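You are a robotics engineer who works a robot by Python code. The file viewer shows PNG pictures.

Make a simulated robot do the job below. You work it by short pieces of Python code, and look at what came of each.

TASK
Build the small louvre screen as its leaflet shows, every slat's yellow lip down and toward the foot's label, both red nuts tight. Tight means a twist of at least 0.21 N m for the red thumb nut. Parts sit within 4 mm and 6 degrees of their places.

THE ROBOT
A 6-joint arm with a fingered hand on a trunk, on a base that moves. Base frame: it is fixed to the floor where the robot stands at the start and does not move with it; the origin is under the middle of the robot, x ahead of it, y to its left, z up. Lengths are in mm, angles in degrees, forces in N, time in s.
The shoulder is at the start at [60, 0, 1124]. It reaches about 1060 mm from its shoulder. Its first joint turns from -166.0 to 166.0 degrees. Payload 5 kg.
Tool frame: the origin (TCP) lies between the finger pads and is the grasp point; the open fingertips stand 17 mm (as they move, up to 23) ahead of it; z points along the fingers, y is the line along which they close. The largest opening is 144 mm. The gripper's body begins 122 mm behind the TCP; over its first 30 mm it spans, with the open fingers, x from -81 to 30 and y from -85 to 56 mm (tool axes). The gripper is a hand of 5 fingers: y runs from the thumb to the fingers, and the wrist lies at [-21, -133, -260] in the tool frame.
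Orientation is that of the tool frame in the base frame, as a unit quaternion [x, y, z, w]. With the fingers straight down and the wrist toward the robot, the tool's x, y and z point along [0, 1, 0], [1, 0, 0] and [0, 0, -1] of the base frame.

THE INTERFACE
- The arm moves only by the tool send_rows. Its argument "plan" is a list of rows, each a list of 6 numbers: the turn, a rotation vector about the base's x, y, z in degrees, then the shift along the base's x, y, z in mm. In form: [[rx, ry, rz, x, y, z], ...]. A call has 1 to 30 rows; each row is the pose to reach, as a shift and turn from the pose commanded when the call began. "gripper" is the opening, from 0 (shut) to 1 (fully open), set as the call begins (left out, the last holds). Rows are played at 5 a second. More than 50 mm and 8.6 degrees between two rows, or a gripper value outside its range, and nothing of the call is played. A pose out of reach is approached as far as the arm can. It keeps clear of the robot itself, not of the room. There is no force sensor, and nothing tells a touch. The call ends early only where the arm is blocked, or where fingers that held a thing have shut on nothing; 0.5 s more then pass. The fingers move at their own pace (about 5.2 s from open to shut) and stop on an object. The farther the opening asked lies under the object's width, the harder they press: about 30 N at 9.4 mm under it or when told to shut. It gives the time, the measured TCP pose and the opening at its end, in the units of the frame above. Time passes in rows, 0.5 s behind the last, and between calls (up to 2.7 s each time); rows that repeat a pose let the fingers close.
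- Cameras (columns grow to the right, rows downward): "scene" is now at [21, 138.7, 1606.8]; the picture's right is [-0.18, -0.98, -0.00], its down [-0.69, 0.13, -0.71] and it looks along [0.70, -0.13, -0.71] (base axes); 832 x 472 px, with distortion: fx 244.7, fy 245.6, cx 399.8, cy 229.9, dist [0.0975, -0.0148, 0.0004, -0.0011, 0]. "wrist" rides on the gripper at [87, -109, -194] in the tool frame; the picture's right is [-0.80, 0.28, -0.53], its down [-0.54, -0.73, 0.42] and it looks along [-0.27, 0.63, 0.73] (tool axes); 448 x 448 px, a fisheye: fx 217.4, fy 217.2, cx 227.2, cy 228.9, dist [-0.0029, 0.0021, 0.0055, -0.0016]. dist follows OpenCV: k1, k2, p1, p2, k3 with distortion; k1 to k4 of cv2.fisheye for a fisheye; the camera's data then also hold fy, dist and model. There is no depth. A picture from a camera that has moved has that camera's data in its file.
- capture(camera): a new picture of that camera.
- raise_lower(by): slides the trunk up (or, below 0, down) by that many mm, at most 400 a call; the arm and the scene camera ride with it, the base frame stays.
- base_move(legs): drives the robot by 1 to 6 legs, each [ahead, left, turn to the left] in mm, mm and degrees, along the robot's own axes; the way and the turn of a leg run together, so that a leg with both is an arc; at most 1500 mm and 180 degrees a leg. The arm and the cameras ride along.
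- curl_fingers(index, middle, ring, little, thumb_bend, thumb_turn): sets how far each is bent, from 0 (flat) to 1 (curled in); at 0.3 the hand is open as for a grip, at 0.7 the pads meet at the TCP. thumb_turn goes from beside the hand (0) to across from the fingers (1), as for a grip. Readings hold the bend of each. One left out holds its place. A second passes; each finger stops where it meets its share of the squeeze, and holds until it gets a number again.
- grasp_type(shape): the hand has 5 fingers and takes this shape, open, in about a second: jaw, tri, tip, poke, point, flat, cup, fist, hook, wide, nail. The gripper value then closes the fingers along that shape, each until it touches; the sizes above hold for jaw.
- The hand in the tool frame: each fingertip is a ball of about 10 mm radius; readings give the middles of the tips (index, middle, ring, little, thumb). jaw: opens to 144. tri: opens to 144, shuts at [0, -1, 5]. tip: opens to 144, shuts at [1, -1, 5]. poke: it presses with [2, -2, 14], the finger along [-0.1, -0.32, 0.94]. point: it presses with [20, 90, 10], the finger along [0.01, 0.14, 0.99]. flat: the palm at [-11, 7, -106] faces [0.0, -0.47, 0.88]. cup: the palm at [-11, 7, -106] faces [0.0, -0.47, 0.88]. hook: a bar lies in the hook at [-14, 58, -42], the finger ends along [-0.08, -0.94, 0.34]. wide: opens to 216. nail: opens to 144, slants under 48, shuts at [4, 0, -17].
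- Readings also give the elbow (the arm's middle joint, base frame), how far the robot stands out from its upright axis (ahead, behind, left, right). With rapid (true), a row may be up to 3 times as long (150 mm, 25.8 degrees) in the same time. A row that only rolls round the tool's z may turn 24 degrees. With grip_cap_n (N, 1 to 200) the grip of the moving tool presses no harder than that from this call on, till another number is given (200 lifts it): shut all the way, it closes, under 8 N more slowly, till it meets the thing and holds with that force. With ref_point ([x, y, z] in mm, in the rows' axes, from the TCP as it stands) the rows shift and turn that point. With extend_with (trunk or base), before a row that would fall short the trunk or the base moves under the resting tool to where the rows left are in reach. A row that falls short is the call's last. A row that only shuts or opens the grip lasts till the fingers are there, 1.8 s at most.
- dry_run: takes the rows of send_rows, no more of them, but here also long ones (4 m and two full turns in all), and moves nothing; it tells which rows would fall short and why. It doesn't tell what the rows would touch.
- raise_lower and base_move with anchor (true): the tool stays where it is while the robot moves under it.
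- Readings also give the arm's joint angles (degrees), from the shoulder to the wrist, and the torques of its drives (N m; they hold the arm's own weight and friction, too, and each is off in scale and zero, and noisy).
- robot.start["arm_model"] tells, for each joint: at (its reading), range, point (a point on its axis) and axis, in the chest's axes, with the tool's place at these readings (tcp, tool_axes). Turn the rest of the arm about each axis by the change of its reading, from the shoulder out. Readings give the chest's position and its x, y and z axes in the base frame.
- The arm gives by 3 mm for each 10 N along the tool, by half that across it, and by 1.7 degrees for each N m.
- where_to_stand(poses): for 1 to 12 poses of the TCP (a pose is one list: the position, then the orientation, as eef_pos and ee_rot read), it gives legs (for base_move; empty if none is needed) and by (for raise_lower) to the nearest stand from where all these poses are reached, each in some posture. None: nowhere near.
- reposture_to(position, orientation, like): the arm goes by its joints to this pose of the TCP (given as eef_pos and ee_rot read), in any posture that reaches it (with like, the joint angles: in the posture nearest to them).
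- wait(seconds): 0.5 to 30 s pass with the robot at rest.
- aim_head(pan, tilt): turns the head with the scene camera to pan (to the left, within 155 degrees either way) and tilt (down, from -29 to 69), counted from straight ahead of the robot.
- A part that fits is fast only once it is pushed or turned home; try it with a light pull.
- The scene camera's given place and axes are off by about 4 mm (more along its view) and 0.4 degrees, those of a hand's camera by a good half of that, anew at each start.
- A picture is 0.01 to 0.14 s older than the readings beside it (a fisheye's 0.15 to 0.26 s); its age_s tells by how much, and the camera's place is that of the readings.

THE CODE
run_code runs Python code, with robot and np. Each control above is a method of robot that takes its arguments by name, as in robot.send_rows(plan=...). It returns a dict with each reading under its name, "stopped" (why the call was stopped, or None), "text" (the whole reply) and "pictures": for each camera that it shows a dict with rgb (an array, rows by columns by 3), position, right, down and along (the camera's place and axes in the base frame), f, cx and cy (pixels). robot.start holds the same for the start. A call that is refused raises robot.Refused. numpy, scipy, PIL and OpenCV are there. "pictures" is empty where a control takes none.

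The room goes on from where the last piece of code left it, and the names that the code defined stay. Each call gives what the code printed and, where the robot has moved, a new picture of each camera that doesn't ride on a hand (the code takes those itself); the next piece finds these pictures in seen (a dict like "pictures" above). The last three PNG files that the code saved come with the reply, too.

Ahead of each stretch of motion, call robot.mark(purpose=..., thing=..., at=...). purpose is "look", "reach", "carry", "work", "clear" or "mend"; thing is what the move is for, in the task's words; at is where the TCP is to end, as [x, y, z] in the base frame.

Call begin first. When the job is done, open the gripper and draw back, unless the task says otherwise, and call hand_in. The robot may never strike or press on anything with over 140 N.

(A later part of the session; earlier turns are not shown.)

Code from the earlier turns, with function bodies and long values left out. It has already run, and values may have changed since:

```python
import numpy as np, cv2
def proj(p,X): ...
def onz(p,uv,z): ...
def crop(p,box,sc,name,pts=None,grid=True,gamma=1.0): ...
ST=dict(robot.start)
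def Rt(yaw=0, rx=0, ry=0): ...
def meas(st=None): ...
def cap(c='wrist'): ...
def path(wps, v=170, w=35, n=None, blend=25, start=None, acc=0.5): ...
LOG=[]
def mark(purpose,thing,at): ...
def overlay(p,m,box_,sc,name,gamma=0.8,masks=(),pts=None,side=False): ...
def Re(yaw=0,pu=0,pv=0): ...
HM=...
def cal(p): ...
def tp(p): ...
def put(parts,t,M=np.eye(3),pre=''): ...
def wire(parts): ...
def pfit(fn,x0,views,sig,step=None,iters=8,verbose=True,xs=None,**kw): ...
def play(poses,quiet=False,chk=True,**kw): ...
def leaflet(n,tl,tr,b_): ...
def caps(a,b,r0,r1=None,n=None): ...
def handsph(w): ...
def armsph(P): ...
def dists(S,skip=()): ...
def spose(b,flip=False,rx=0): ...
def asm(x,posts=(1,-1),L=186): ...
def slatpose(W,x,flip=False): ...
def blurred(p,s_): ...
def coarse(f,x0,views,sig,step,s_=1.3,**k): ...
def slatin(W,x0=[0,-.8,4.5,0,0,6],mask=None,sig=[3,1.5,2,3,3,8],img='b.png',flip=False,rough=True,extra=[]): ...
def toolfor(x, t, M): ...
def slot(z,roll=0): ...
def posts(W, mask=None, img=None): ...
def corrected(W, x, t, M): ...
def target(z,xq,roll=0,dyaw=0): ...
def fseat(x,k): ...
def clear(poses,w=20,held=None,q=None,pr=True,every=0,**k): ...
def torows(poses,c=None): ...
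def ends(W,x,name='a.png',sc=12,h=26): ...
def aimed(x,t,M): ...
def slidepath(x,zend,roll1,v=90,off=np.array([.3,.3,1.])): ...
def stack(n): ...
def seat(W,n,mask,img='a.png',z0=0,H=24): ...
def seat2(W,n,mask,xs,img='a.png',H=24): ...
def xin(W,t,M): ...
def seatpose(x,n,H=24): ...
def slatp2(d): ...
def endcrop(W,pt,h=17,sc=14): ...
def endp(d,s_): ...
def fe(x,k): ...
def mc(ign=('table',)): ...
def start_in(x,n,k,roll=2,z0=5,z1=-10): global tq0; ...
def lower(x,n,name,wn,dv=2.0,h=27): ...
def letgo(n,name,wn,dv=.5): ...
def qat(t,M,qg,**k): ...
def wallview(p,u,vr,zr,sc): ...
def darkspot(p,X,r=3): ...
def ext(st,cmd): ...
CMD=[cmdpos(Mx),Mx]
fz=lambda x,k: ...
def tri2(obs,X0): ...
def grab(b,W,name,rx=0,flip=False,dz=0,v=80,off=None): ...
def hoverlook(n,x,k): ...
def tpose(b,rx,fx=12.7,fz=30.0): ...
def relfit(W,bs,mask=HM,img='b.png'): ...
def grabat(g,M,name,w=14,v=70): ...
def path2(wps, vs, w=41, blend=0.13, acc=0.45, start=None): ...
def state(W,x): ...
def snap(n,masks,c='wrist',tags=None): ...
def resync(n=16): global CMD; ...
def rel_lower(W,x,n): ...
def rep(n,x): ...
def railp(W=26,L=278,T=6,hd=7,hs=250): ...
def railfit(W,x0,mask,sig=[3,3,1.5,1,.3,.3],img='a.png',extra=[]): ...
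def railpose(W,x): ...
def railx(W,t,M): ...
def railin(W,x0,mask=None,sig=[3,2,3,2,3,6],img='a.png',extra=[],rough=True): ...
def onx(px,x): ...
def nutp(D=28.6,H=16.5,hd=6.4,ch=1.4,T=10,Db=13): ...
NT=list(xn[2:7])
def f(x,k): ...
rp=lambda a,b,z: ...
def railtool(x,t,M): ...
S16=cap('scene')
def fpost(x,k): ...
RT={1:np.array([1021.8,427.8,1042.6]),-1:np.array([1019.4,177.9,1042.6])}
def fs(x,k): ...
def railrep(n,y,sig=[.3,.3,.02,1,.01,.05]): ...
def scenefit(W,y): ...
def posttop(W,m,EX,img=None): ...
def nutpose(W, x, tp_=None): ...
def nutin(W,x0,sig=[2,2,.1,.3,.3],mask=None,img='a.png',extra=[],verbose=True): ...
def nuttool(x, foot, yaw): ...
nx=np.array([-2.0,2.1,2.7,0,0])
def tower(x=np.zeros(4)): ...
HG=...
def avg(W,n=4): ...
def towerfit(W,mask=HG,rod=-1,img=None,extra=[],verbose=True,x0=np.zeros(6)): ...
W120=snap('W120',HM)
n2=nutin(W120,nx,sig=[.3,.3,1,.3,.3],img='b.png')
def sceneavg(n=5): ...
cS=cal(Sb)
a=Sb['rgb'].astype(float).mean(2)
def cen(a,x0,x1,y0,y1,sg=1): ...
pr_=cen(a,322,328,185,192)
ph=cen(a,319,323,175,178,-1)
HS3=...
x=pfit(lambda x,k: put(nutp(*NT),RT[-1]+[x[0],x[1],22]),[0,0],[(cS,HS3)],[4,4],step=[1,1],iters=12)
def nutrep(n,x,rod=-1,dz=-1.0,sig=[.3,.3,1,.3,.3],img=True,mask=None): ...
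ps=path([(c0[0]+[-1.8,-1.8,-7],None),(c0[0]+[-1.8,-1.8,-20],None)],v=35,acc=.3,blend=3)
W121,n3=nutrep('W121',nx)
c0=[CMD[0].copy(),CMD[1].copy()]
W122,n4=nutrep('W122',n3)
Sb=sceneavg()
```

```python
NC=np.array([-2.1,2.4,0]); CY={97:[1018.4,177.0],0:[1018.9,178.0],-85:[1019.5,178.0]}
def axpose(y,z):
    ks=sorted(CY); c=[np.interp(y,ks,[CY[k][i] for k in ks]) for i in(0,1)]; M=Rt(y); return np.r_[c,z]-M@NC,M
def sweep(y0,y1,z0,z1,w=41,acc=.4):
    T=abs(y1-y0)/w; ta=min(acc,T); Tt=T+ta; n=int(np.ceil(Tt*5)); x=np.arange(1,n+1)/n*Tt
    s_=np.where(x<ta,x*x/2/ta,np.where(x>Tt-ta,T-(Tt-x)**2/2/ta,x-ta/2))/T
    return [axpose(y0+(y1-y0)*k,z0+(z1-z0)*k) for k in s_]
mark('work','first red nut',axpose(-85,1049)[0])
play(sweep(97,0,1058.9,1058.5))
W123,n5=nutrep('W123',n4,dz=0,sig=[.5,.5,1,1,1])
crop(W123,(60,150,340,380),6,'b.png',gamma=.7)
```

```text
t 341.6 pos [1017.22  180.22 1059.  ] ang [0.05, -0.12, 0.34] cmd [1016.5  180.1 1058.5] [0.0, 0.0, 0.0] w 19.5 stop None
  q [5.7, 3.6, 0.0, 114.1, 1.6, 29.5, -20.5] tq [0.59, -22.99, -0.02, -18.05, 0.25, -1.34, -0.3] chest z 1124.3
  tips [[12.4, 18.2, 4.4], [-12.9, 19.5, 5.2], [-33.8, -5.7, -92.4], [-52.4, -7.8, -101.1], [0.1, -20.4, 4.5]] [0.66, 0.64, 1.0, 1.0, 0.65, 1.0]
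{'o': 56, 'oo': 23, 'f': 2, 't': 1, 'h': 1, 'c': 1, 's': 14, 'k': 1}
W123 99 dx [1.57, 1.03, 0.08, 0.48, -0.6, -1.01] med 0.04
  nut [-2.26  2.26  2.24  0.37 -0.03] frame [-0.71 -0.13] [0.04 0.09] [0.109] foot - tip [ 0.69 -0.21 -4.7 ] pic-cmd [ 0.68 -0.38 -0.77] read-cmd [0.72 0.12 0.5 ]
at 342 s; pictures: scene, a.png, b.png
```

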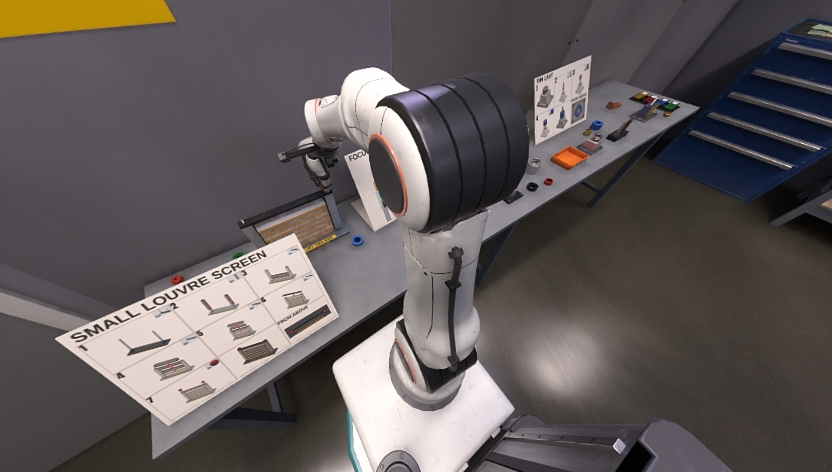

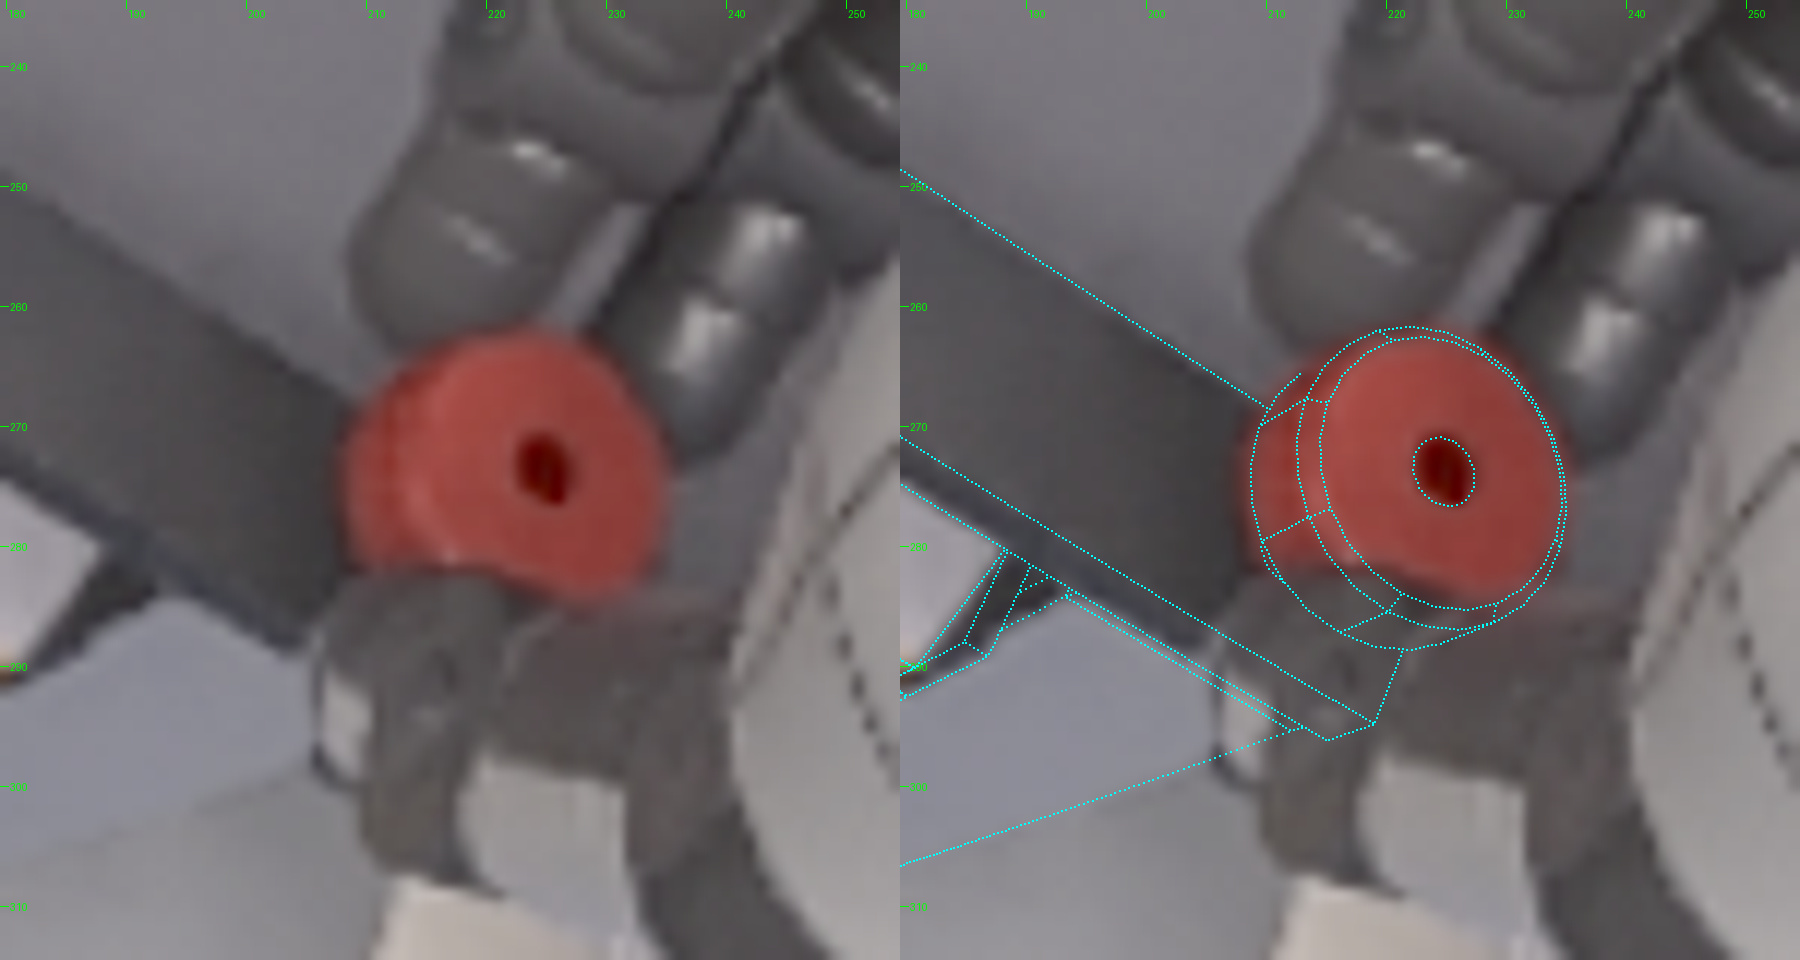

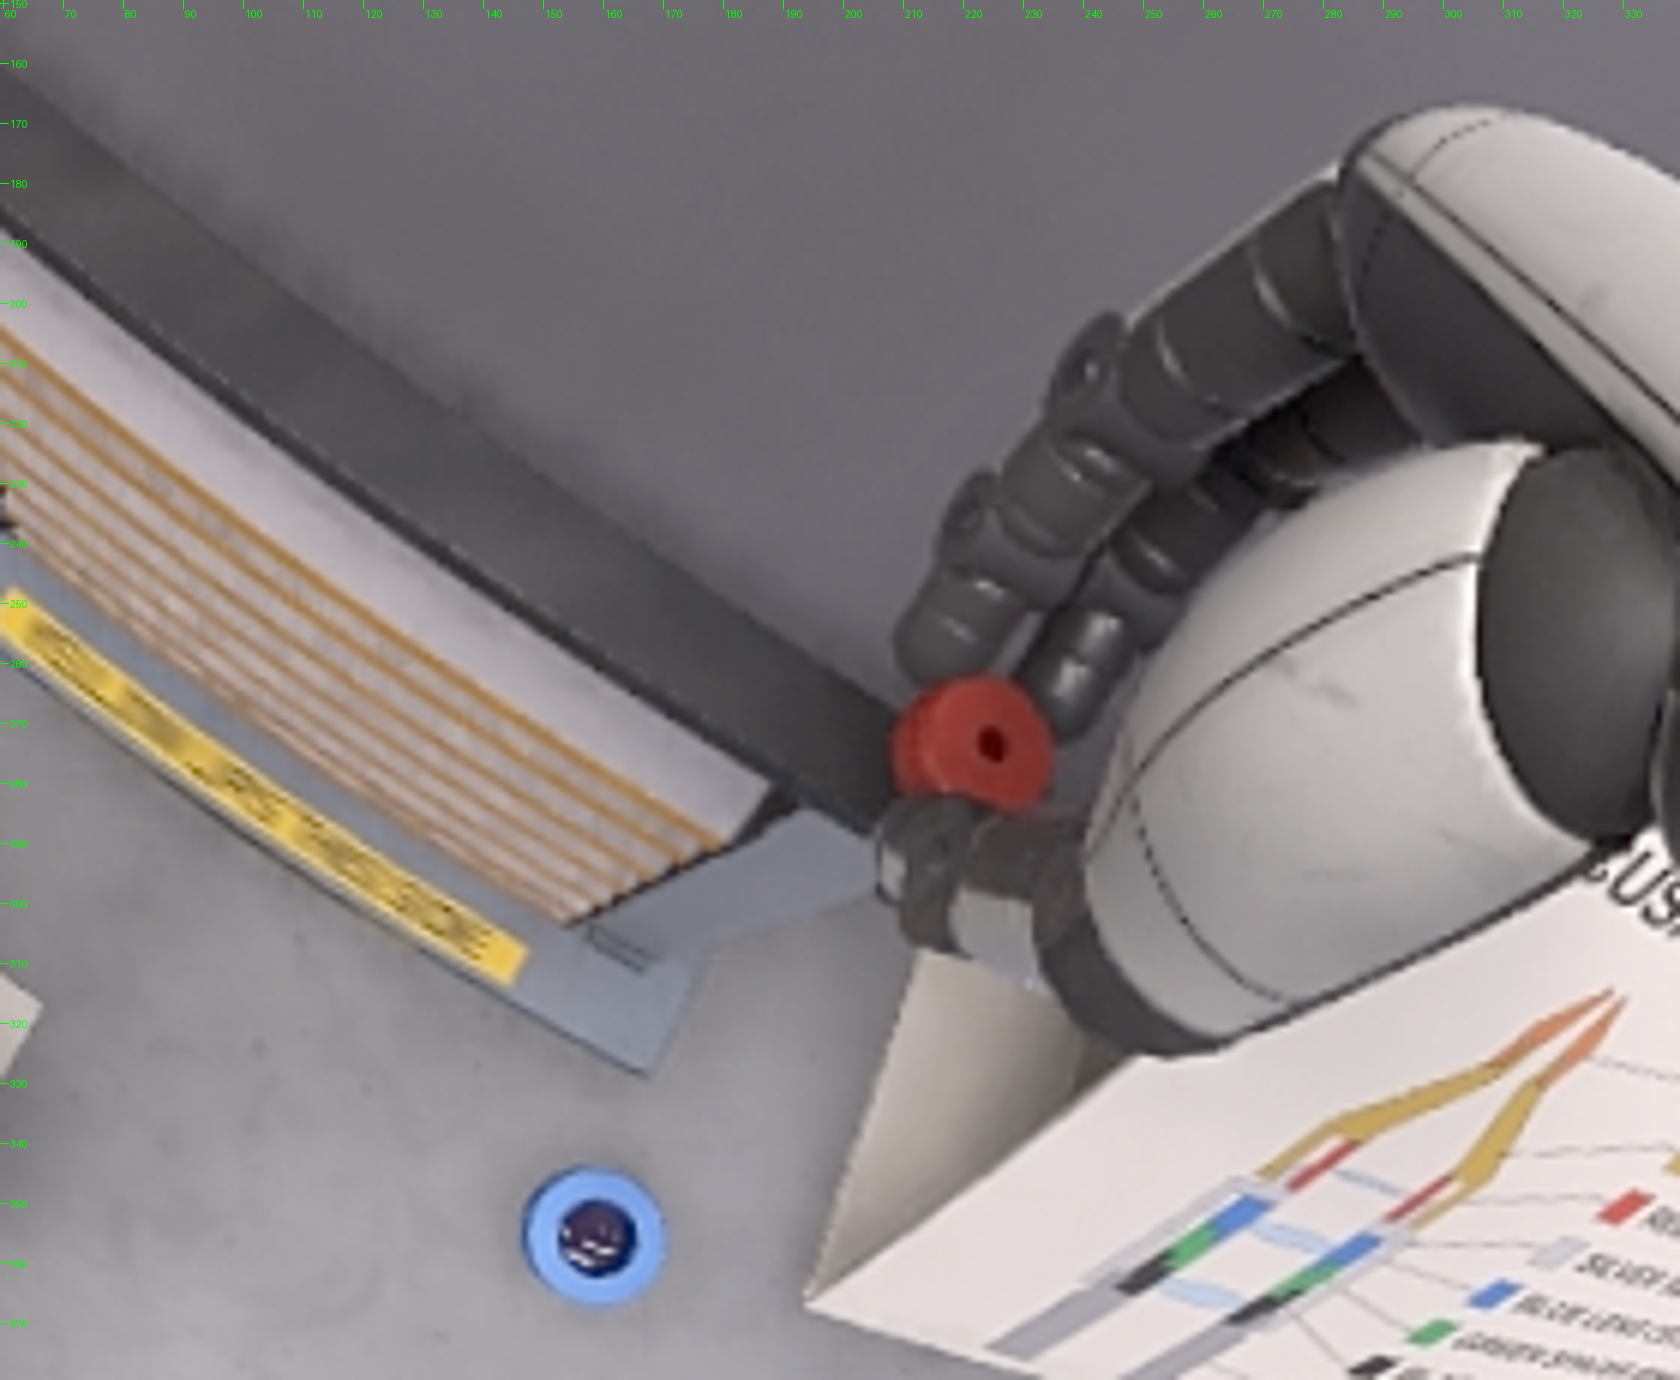

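```python
W124,n5=nutrep('W124',n4,dz=0,sig=[.5,.5,1,1,1],img=False)
CY[0]=[1018.5,177.4]; CY[-85]=[1018.8,177.6]
play([axpose(0,z) for z in(1057.3,1056,1056)])
W125,n6=nutrep('W125',n5,dz=0,sig=[.5,.5,1,1,1])
```

```text
{'o': 48, 'oo': 22, 'f': 2, 't': 1, 'h': 1, 'c': 1, 's': 15, 'k': 1}
W124 91 dx [1.57, 0.92, 0.11, 0.46, -0.6, -1.0] med 0.041
  nut [-2.27  2.24  2.25  0.5  -0.1 ] frame [-0.66 -0.1 ] [0.04 0.09] [0.112] foot - tip [ 0.63 -0.24 -4.69] pic-cmd [ 0.73 -0.35 -0.76] read-cmd [0.72 0.12 0.5 ]
t 342.3 pos [1017.19  179.17 1056.2 ] ang [0.14, -0.3, 0.2] cmd [1016.1  179.5 1056. ] [0.0, 0.0, 0.0] w 19.5 stop None
  q [5.8, 3.6, 0.0, 114.3, 1.9, 29.2, -20.8] tq [1.89, -21.31, 0.69, -17.32, 0.0, -1.24, -0.29] chest z 1124.4
  tips [[12.4, 18.2, 4.4], [-12.9, 19.5, 5.2], [-33.8, -5.7, -92.4], [-52.4, -7.8, -101.1], [0.1, -20.4, 4.5]] [0.66, 0.64, 1.0, 1.0, 0.65, 1.0]
{'o': 55, 'oo': 32, 'f': 2, 't': 1, 'h': 1, 'c': 1, 's': 16, 'k': 1}
W125 109 dx [-0.05, -0.97, 0.44, 0.02, -0.1, 0.05] med 0.035
  nut [-2.19  2.07  2.01  0.71  0.04] frame [-0.81 -0.13] [0.04 0.1 ] [0.107] foot - tip [ 0.14 -1.04 -5.39] pic-cmd [ 0.67 -0.66  0.8 ] read-cmd [ 1.09 -0.33  0.2 ]
at 342 s; pictures: scene, a.png
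```

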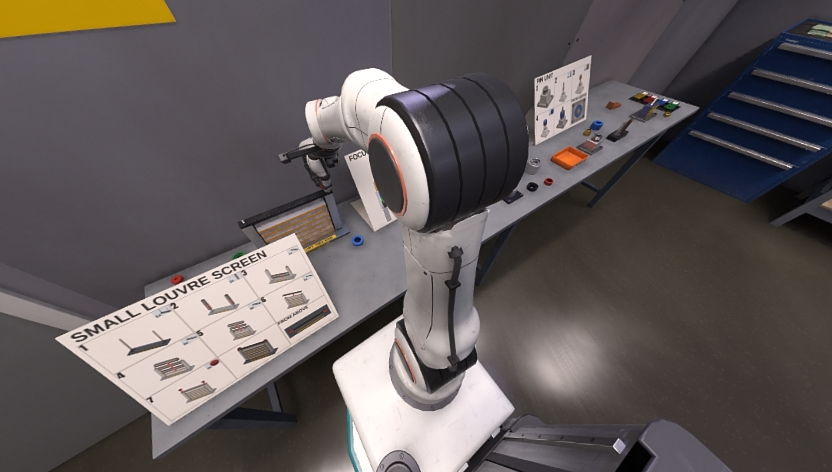

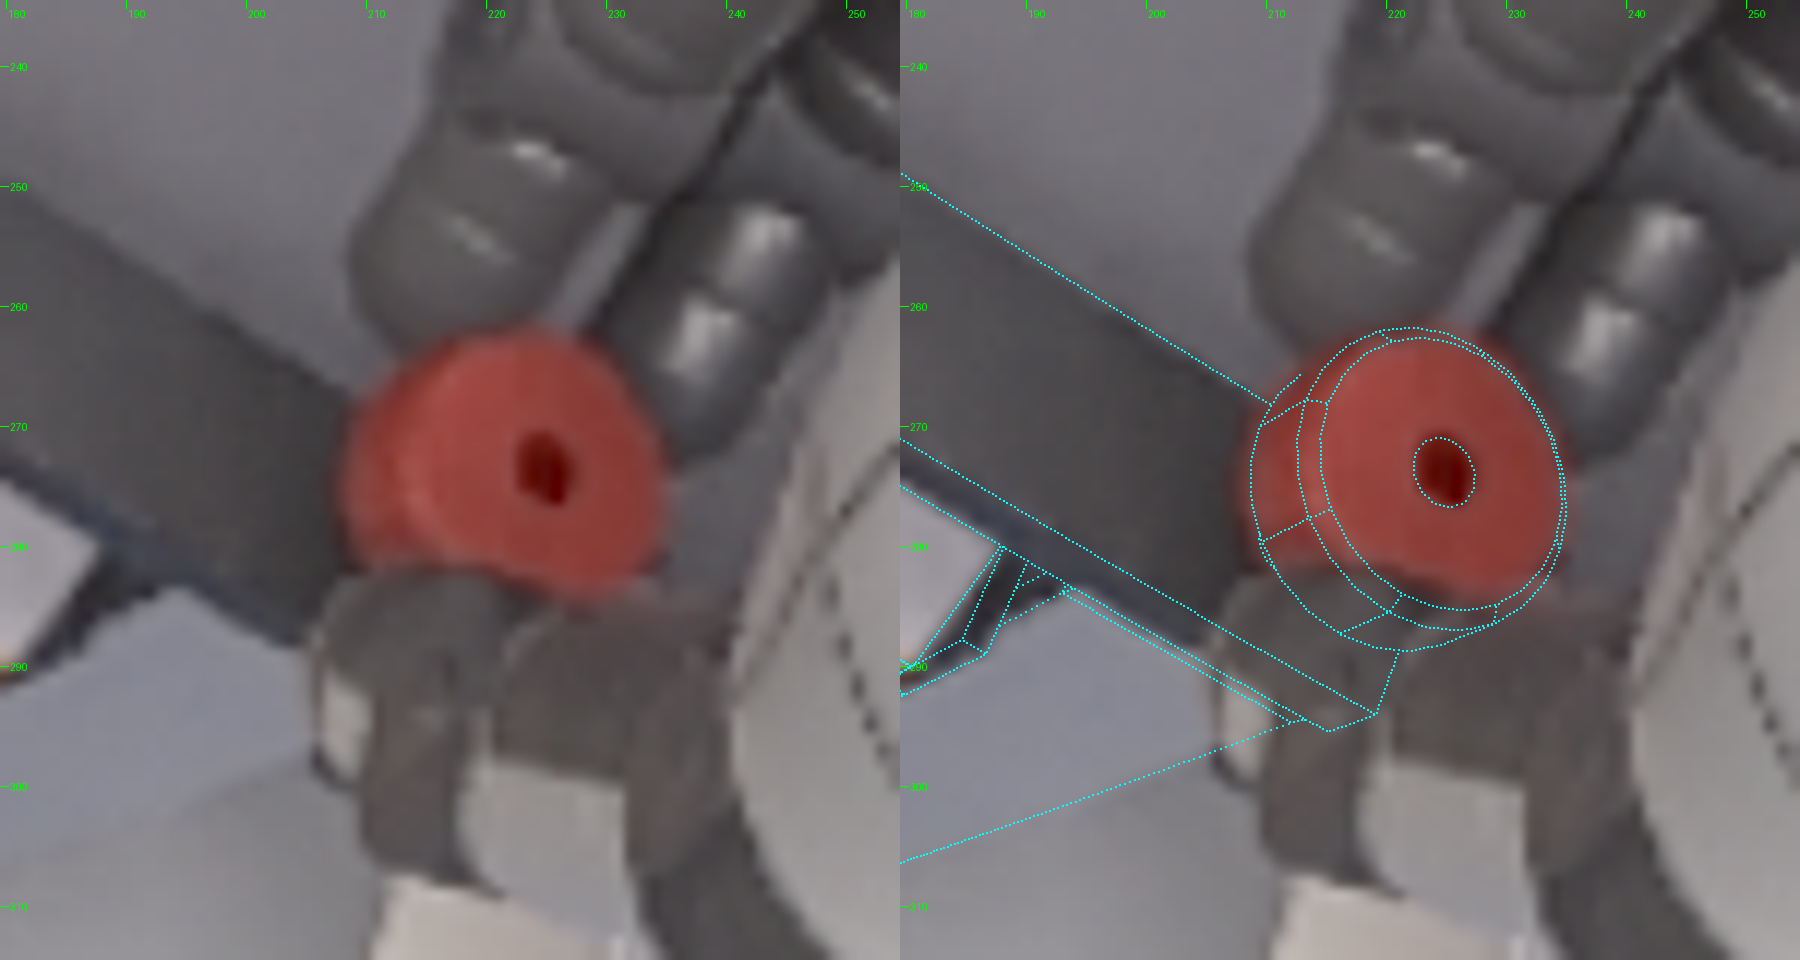

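```python
CY[0]=[1018.5,177.6]
play(sweep(0,-85,1056,1055)); print(ext(*LOG[-1]))
W126,n7=nutrep('W126',n6,dz=0,sig=[.5,.5,1,1,1])
crop(W126,(0,0,448,448),3,'b.png',gamma=.7)
```

```text
t 345.5 pos [1020.49  180.37 1054.9 ] ang [-84.98, -0.1, 0.12] cmd [1020.68  180.17 1055.  ] [-85.0, 0.0, 0.0] w 19.3 stop None
  q [-11.6, 20.8, 0.0, 92.3, -64.7, 89.6, 82.6] tq [0.02, -27.21, 0.18, -16.72, -1.59, -0.34, -0.29] chest z 1124.3
  tips [[12.4, 18.2, 4.4], [-12.8, 19.7, 4.5], [-33.8, -5.7, -92.4], [-52.4, -7.8, -101.1], [0.9, -19.8, 4.0]] [0.66, 0.65, 1.0, 1.0, 0.65, 1.0]
(np.float64(1114.4), np.float64(1128.0), np.float64(1044.7))
{'o': 1, 's': 5, 'k': 1}
W126 7 dx [-0.79, -0.86, -0.07, 0.03, 0.12, 0.04] med 0.172
  nut [-2.41  2.87  3.29  0.02  2.42] frame [-1.7  -4.85] [0.06 0.14] [0.215] foot - tip [ 1.06  2.55 -7.45] pic-cmd [-0.52 -1.52  1.  ] read-cmd [-0.19  0.19 -0.1 ]
at 345 s; pictures: scene, a.png, b.png
```

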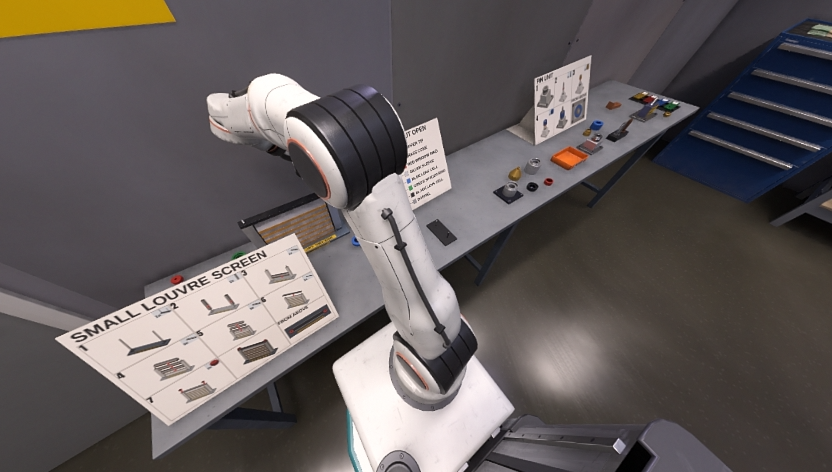

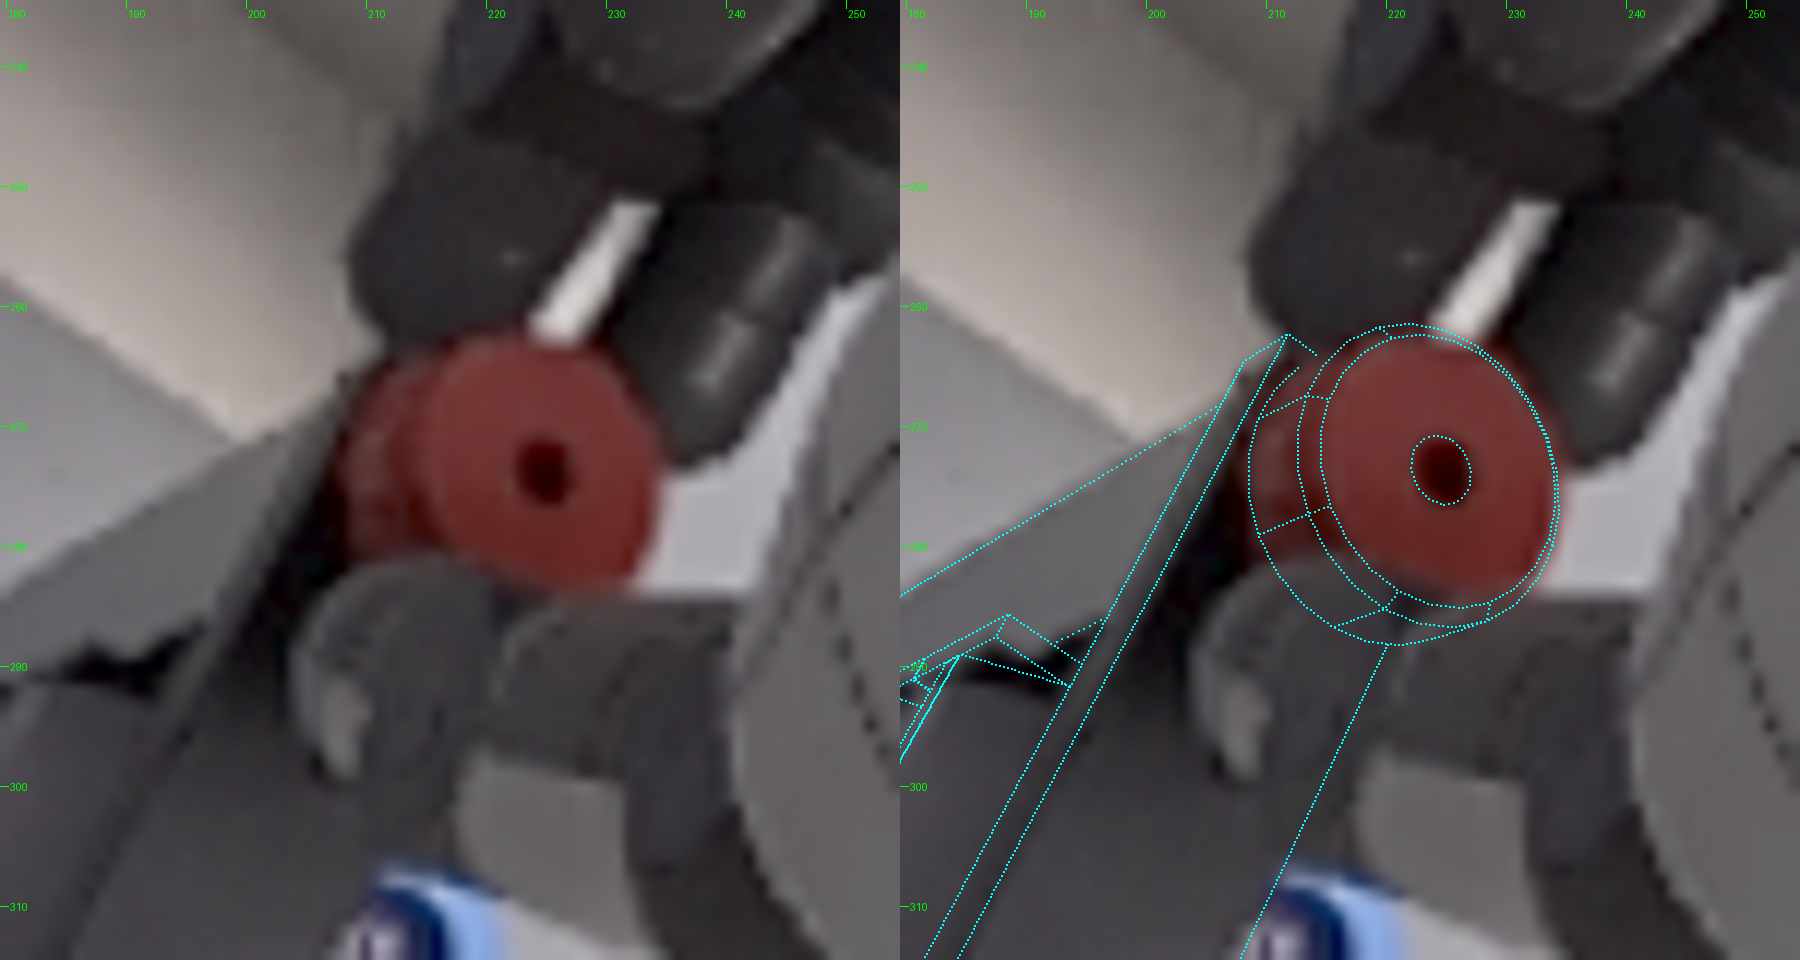

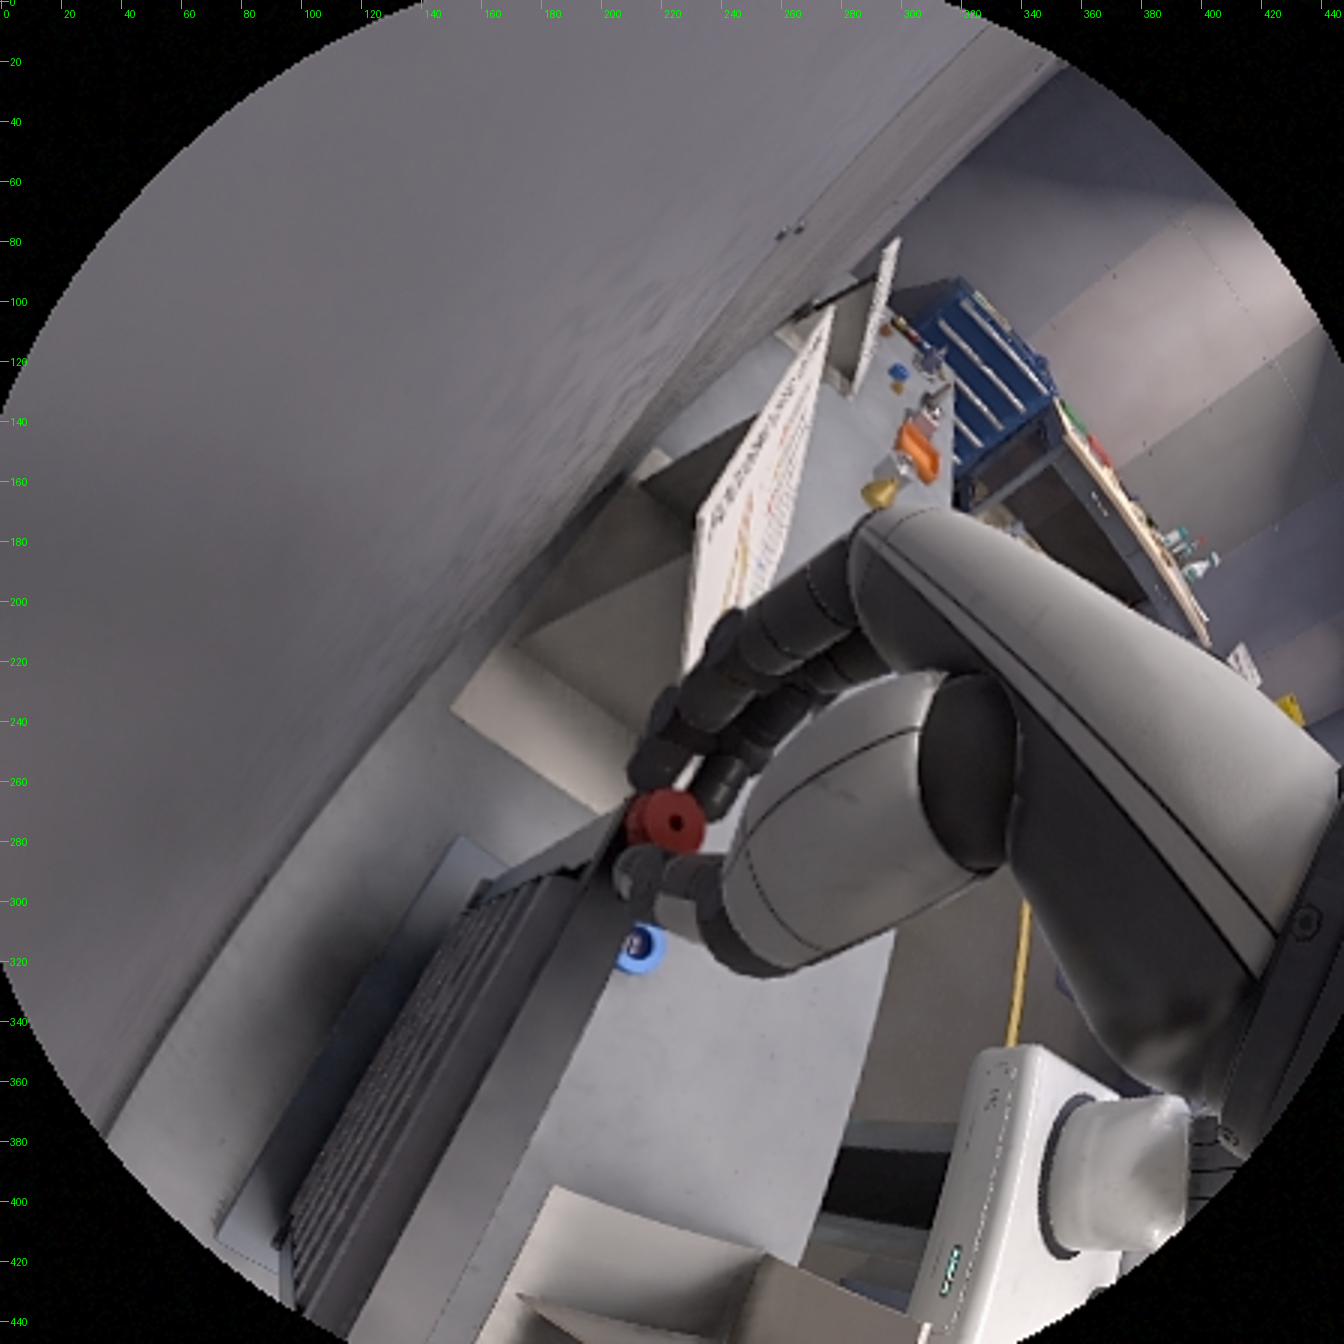

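```python
CY={97:[1018.3,177.0],0:[1018.5,177.3],-85:[1018.6,176.3]}
ps=[axpose(-85,1055)]+sweep(-85,97,1055,1054,w=75,acc=.6); ps+=[ps[-1]]
try: play(ps,gripper=34/144)
except robot.Refused as e: print('refused',e)
```

```text
t 349.9 pos [1016.97  173.42 1055.  ] ang [96.98, -0.22, 0.13] cmd [1016.51  174.36 1054.  ] [97.0, 0.0, 0.0] w 33.0 stop None
  q [14.4, 33.6, 0.0, 73.3, -0.5, 108.2, -152.0] tq [2.37, -32.19, 0.77, -16.08, 1.9, 1.71, -0.25] chest z 1124.3
  tips [[13.5, 26.8, 6.0], [-11.4, 26.5, 6.4], [-34.9, -10.1, -78.9], [-52.8, -13.3, -88.5], [-0.3, -28.4, 4.0]] [0.61, 0.61, 0.95, 0.96, 0.61, 1.0]
at 350 s; pictures: scene
```

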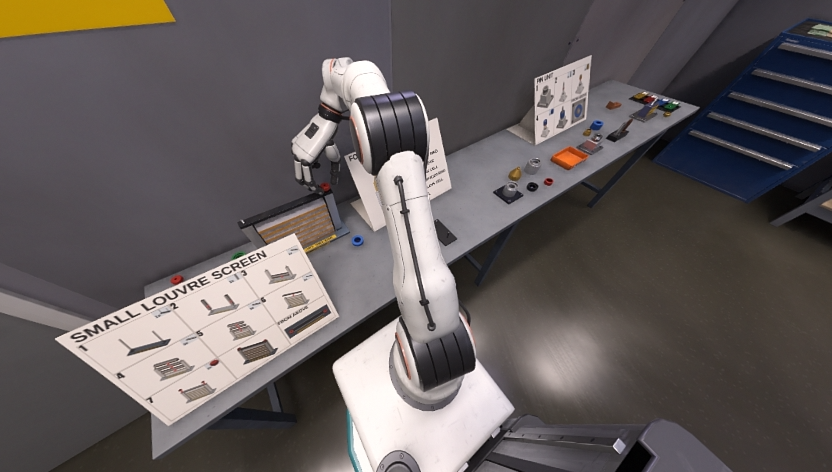

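```python
HGO=[[(200,300),(201,292),(206,287.5),(216,287),(222,289),(238,287.5),(241,272),(234,271),(227,265),(226,258),(218,260),(211,257),(209,250),(215,238),(219,226),(246,197),(283,177),(300,165),(448,240),(448,400),(345,295),(330,291),(290,318),(266,331),(255,333),(240,330),(226,324),(206,317)]]
def gapfit(n,g0,rod=-1,mask=None,img=True):
    W=snap(n,HM); avg(W,3); c=proj(cal(W),RT[rod]-[0,0,10]); r_=36
    mk=(mask or HGO)+[[(0,0),(448,0),(448,c[1]-r_),(0,c[1]-r_)],[(0,0),(c[0]-r_,0),(c[0]-r_,448),(0,448)],[(0,448),(448,448),(448,c[1]+r_),(0,c[1]+r_)]]
    f=lambda y,k: tower(np.r_[y[0],y[1],0,0])+put(nutp(*NT),np.r_[RT[rod][:2]+y[:2]+y[3:5],1028.4+y[2]],Re(0),'N'); vw=[(cal(W),mk)]; sg=[2,2,4,.1,.1]; x0=[0,0,g0,0,0]
    x=coarse(f,x0,vw,sg,[.3]*5,iters=8,only=['R','N']); x=pfit(f,x0,vw,sg,xs=x,only=['R','N'],iters=10,verbose=False)
    tt,Mt=tp(W); top=np.r_[RT[rod][:2]+x[:2]+x[3:5],1028.4+x[2]+NT[1]]
    print('  frame',x[:2].round(2),'GAP',x[2].round(2),x[3:].round(2),pfit.cost,'nut top in tool',(Mt.T@(top-tt)).round(2),'pic-cmd',(tt-CMD[0]).round(2))
    if img: overlay(cal(W),wire(f(x,0)),(180,235,255,315),12,'a.png',gamma=.6,side=True)
    return W,x
W127,xg=gapfit('W127',6.5)
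Sb=sceneavg(); overlay(cal(Sb),wire(put(nutp(*NT),np.r_[RT[-1][:2]+[-2,-.8],1028.4+xg[2]])+tower([-2,-.8,0,0])),(308,168,338,198),30,'b.png',gamma=.7,side=True)
```

```text
{'o': 8, 'oo': 6, 'f': 2, 't': 1, 'c': 1, 's': 9, 'k': 1}
W127 28 dx [-0.32, -0.21, 2.19, -0.01, 0.12, -0.2] med 0.057
  frame [-1.37 -0.32] GAP 5.46 [0.01 0.02] [0.454] nut top in tool [-2.7   2.84  2.51] pic-cmd [-0.8   0.08 -0.05]
at 350 s; pictures: a.png, b.png
```

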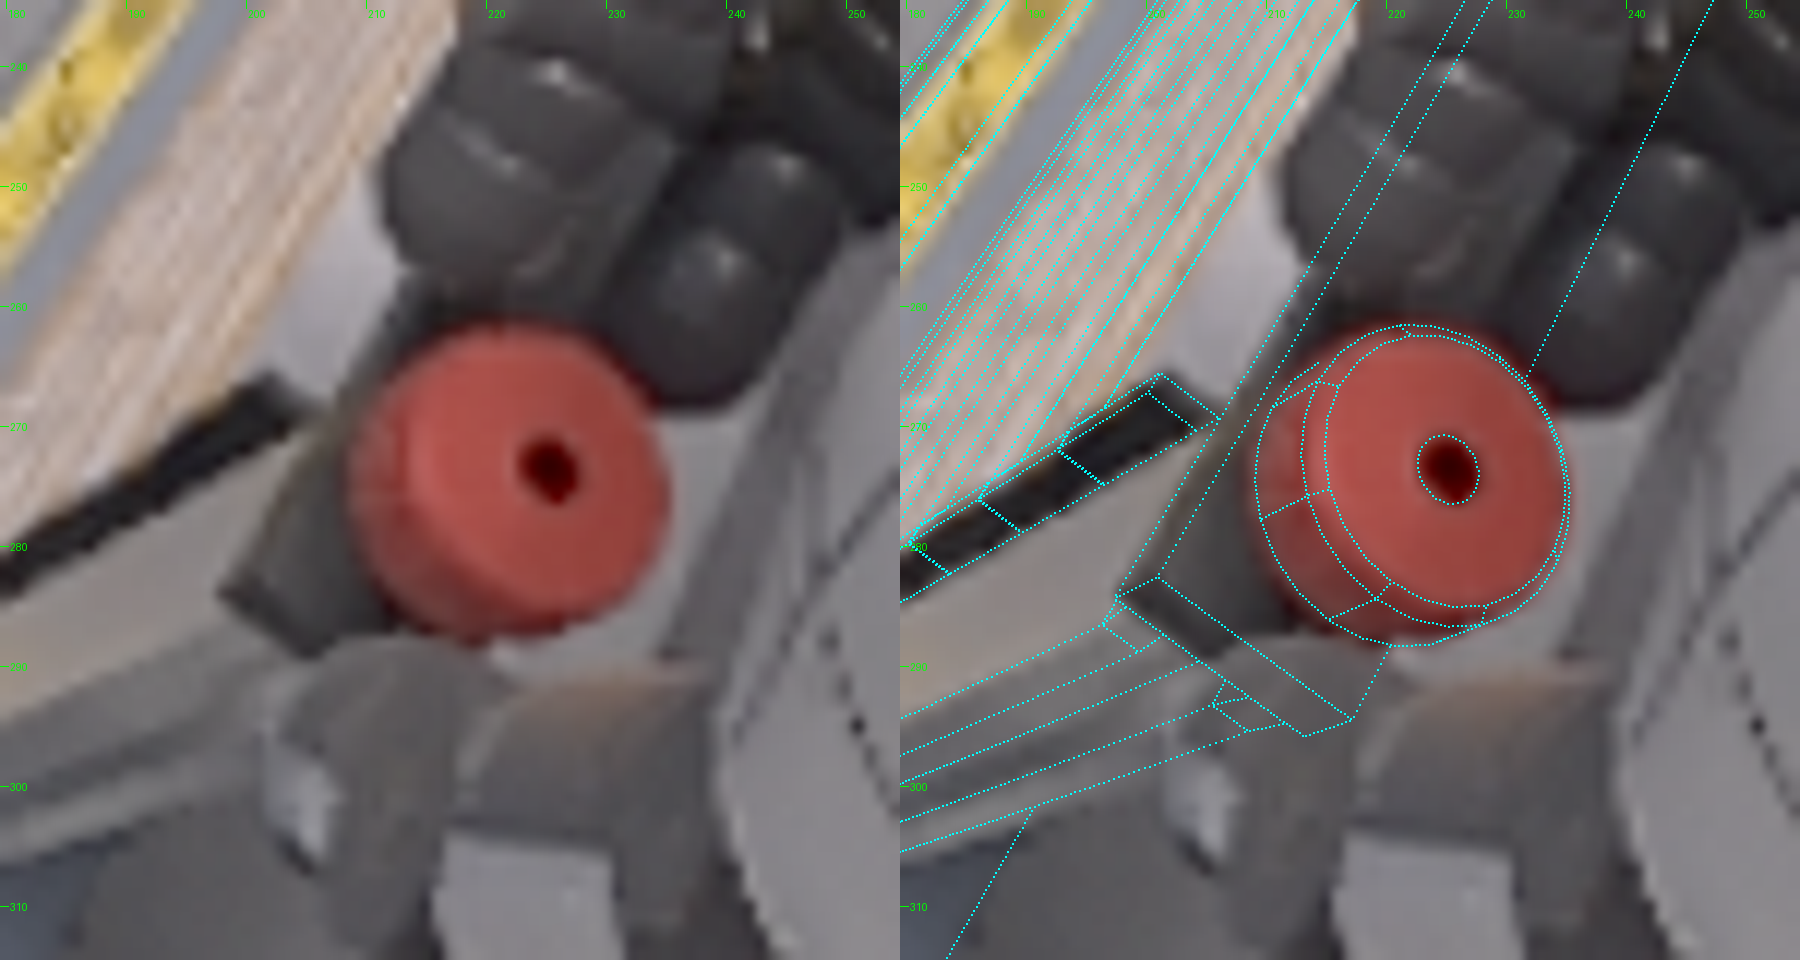

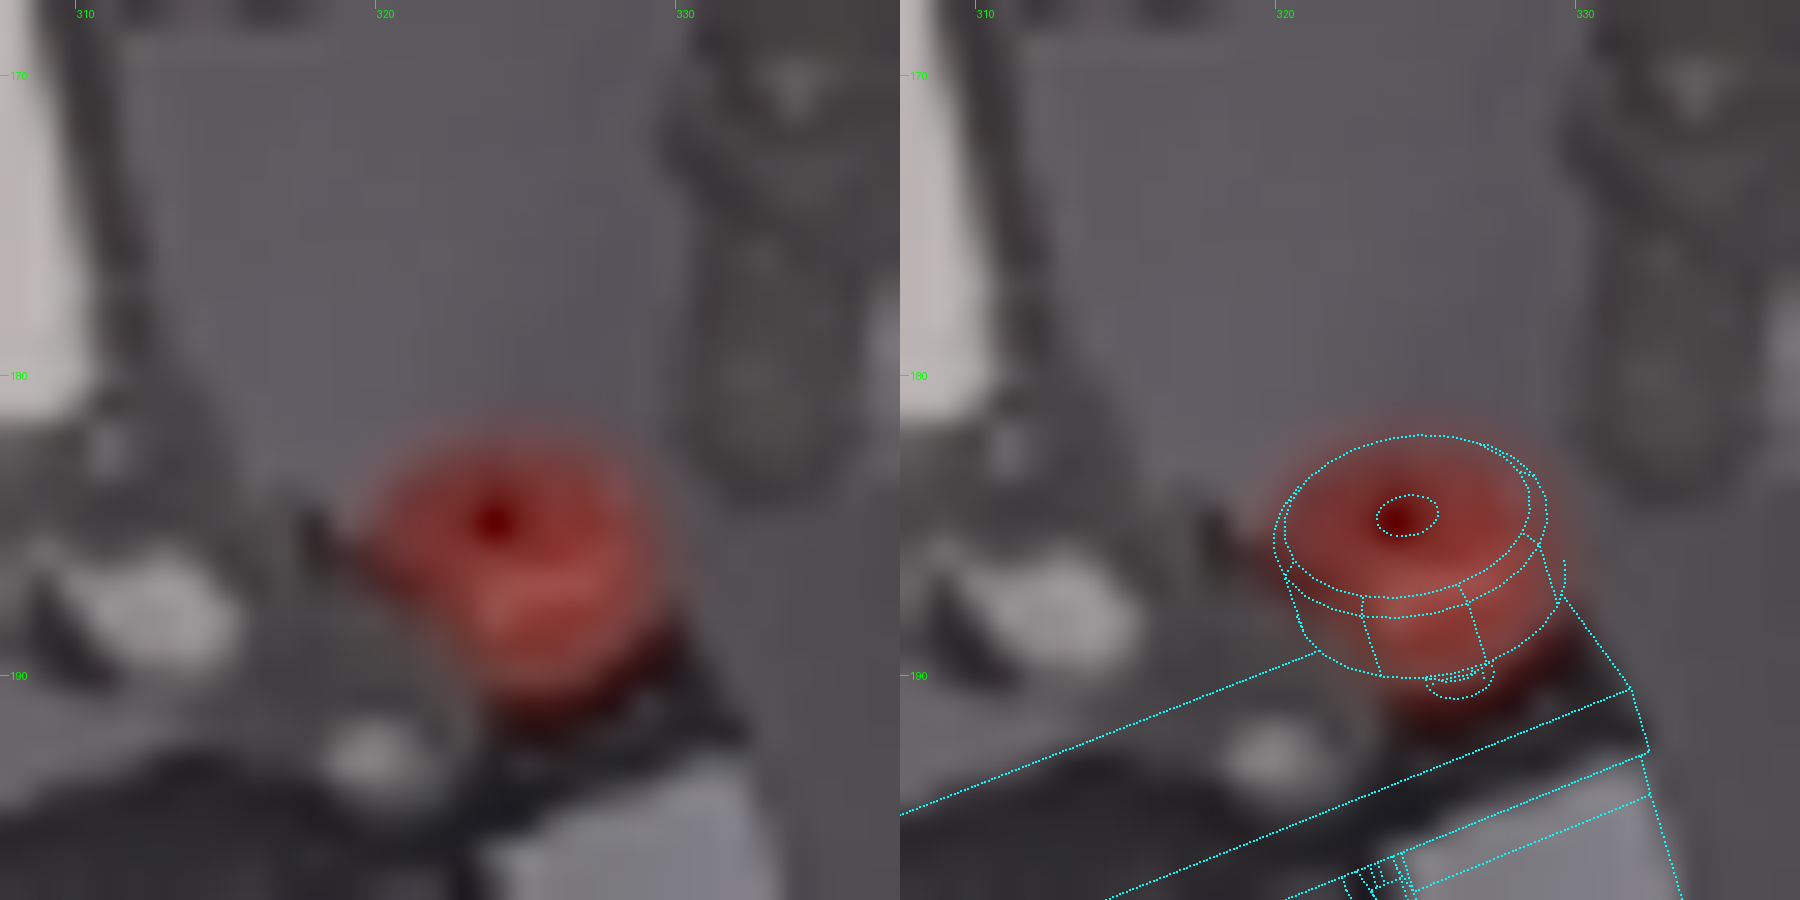

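```python
import inspect
mark('work','first red nut',axpose(-88,1053)[0])
play([axpose(97,1054)]*2,gripper=0,grip_cap_n=14)
play(sweep(97,-88,1054,1053,w=60,acc=.5))
tqA=ST['joint torques']
```

```text
t 351.6 pos [1016.53  173.51 1054.7 ] ang [96.98, -0.33, 0.14] cmd [1016.51  174.36 1054.  ] [97.0, 0.0, 0.0] w 20.5 stop None
  q [14.4, 33.6, 0.0, 73.4, -0.4, 108.1, -152.0] tq [2.53, -32.06, 0.38, -16.84, 2.03, 1.46, -0.35] chest z 1124.3
  tips [[13.0, 16.6, 5.8], [-12.8, 25.0, 5.3], [-34.6, -9.0, -88.6], [-50.3, -9.1, -97.4], [0.1, -17.1, 4.3]] [0.66, 0.63, 1.0, 1.0, 0.65, 1.0]
t 355.9 pos [1023.06  180.44 1054.4 ] ang [-88.21, -0.19, 0.37] cmd [1020.61  178.77 1053.  ] [-88.0, 0.0, 0.0] w 19.9 stop None
  q [-11.6, 22.1, 0.0, 90.7, -65.2, 92.0, 84.1] tq [3.7, -28.79, 0.29, -15.49, -3.1, 1.09, -0.52] chest z 1123.7
  tips [[12.3, 17.4, 4.4], [-12.2, 22.6, 5.2], [-34.8, -5.6, -93.0], [-53.3, -6.8, -99.5], [0.2, -18.7, 4.0]] [0.66, 0.63, 1.0, 1.0, 0.65, 1.0]
at 356 s; pictures: scene
```

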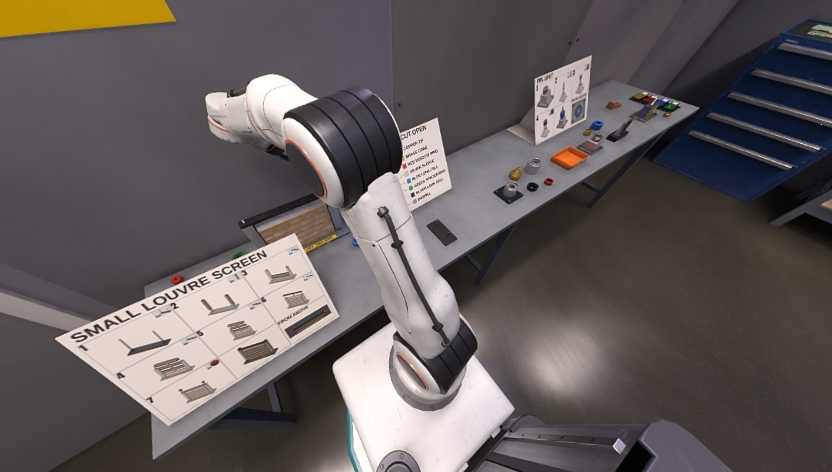

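```python
play([axpose(-88,1053)]+sweep(-88,97,1053,1052,w=75,acc=.6)+[axpose(97,1052)],gripper=34/144)
W128,xg=gapfit('W128',4.)
```

```text
t 361.0 pos [1016.38  175.23 1051.7 ] ang [96.98, -0.01, -0.11] cmd [1016.51  174.36 1052.  ] [97.0, 0.0, 0.0] w 35.7 stop None
  q [14.2, 33.5, 0.0, 73.8, -0.1, 107.3, -151.7] tq [2.01, -31.45, 0.26, -16.01, 1.84, 1.78, -0.28] chest z 1123.9
  tips [[11.0, 26.8, 4.8], [-11.8, 27.1, 5.8], [-34.9, -10.6, -78.9], [-50.3, -12.1, -88.4], [0.1, -29.0, 4.6]] [0.61, 0.6, 0.95, 0.96, 0.6, 1.0]
{'o': 8, 'oo': 6, 'f': 2, 't': 2, 'c': 1, 's': 8, 'k': 1}
W128 28 dx [-1.59, -1.78, 1.51, -0.53, 0.63, 0.62] med 0.059
  frame [-0.74 -1.79] GAP 3.96 [ 0.1  -0.03] [0.485] nut top in tool [-1.85  2.27  0.53] pic-cmd [ 0.64 -0.73 -1.54]
at 361 s; pictures: scene, a.png
```

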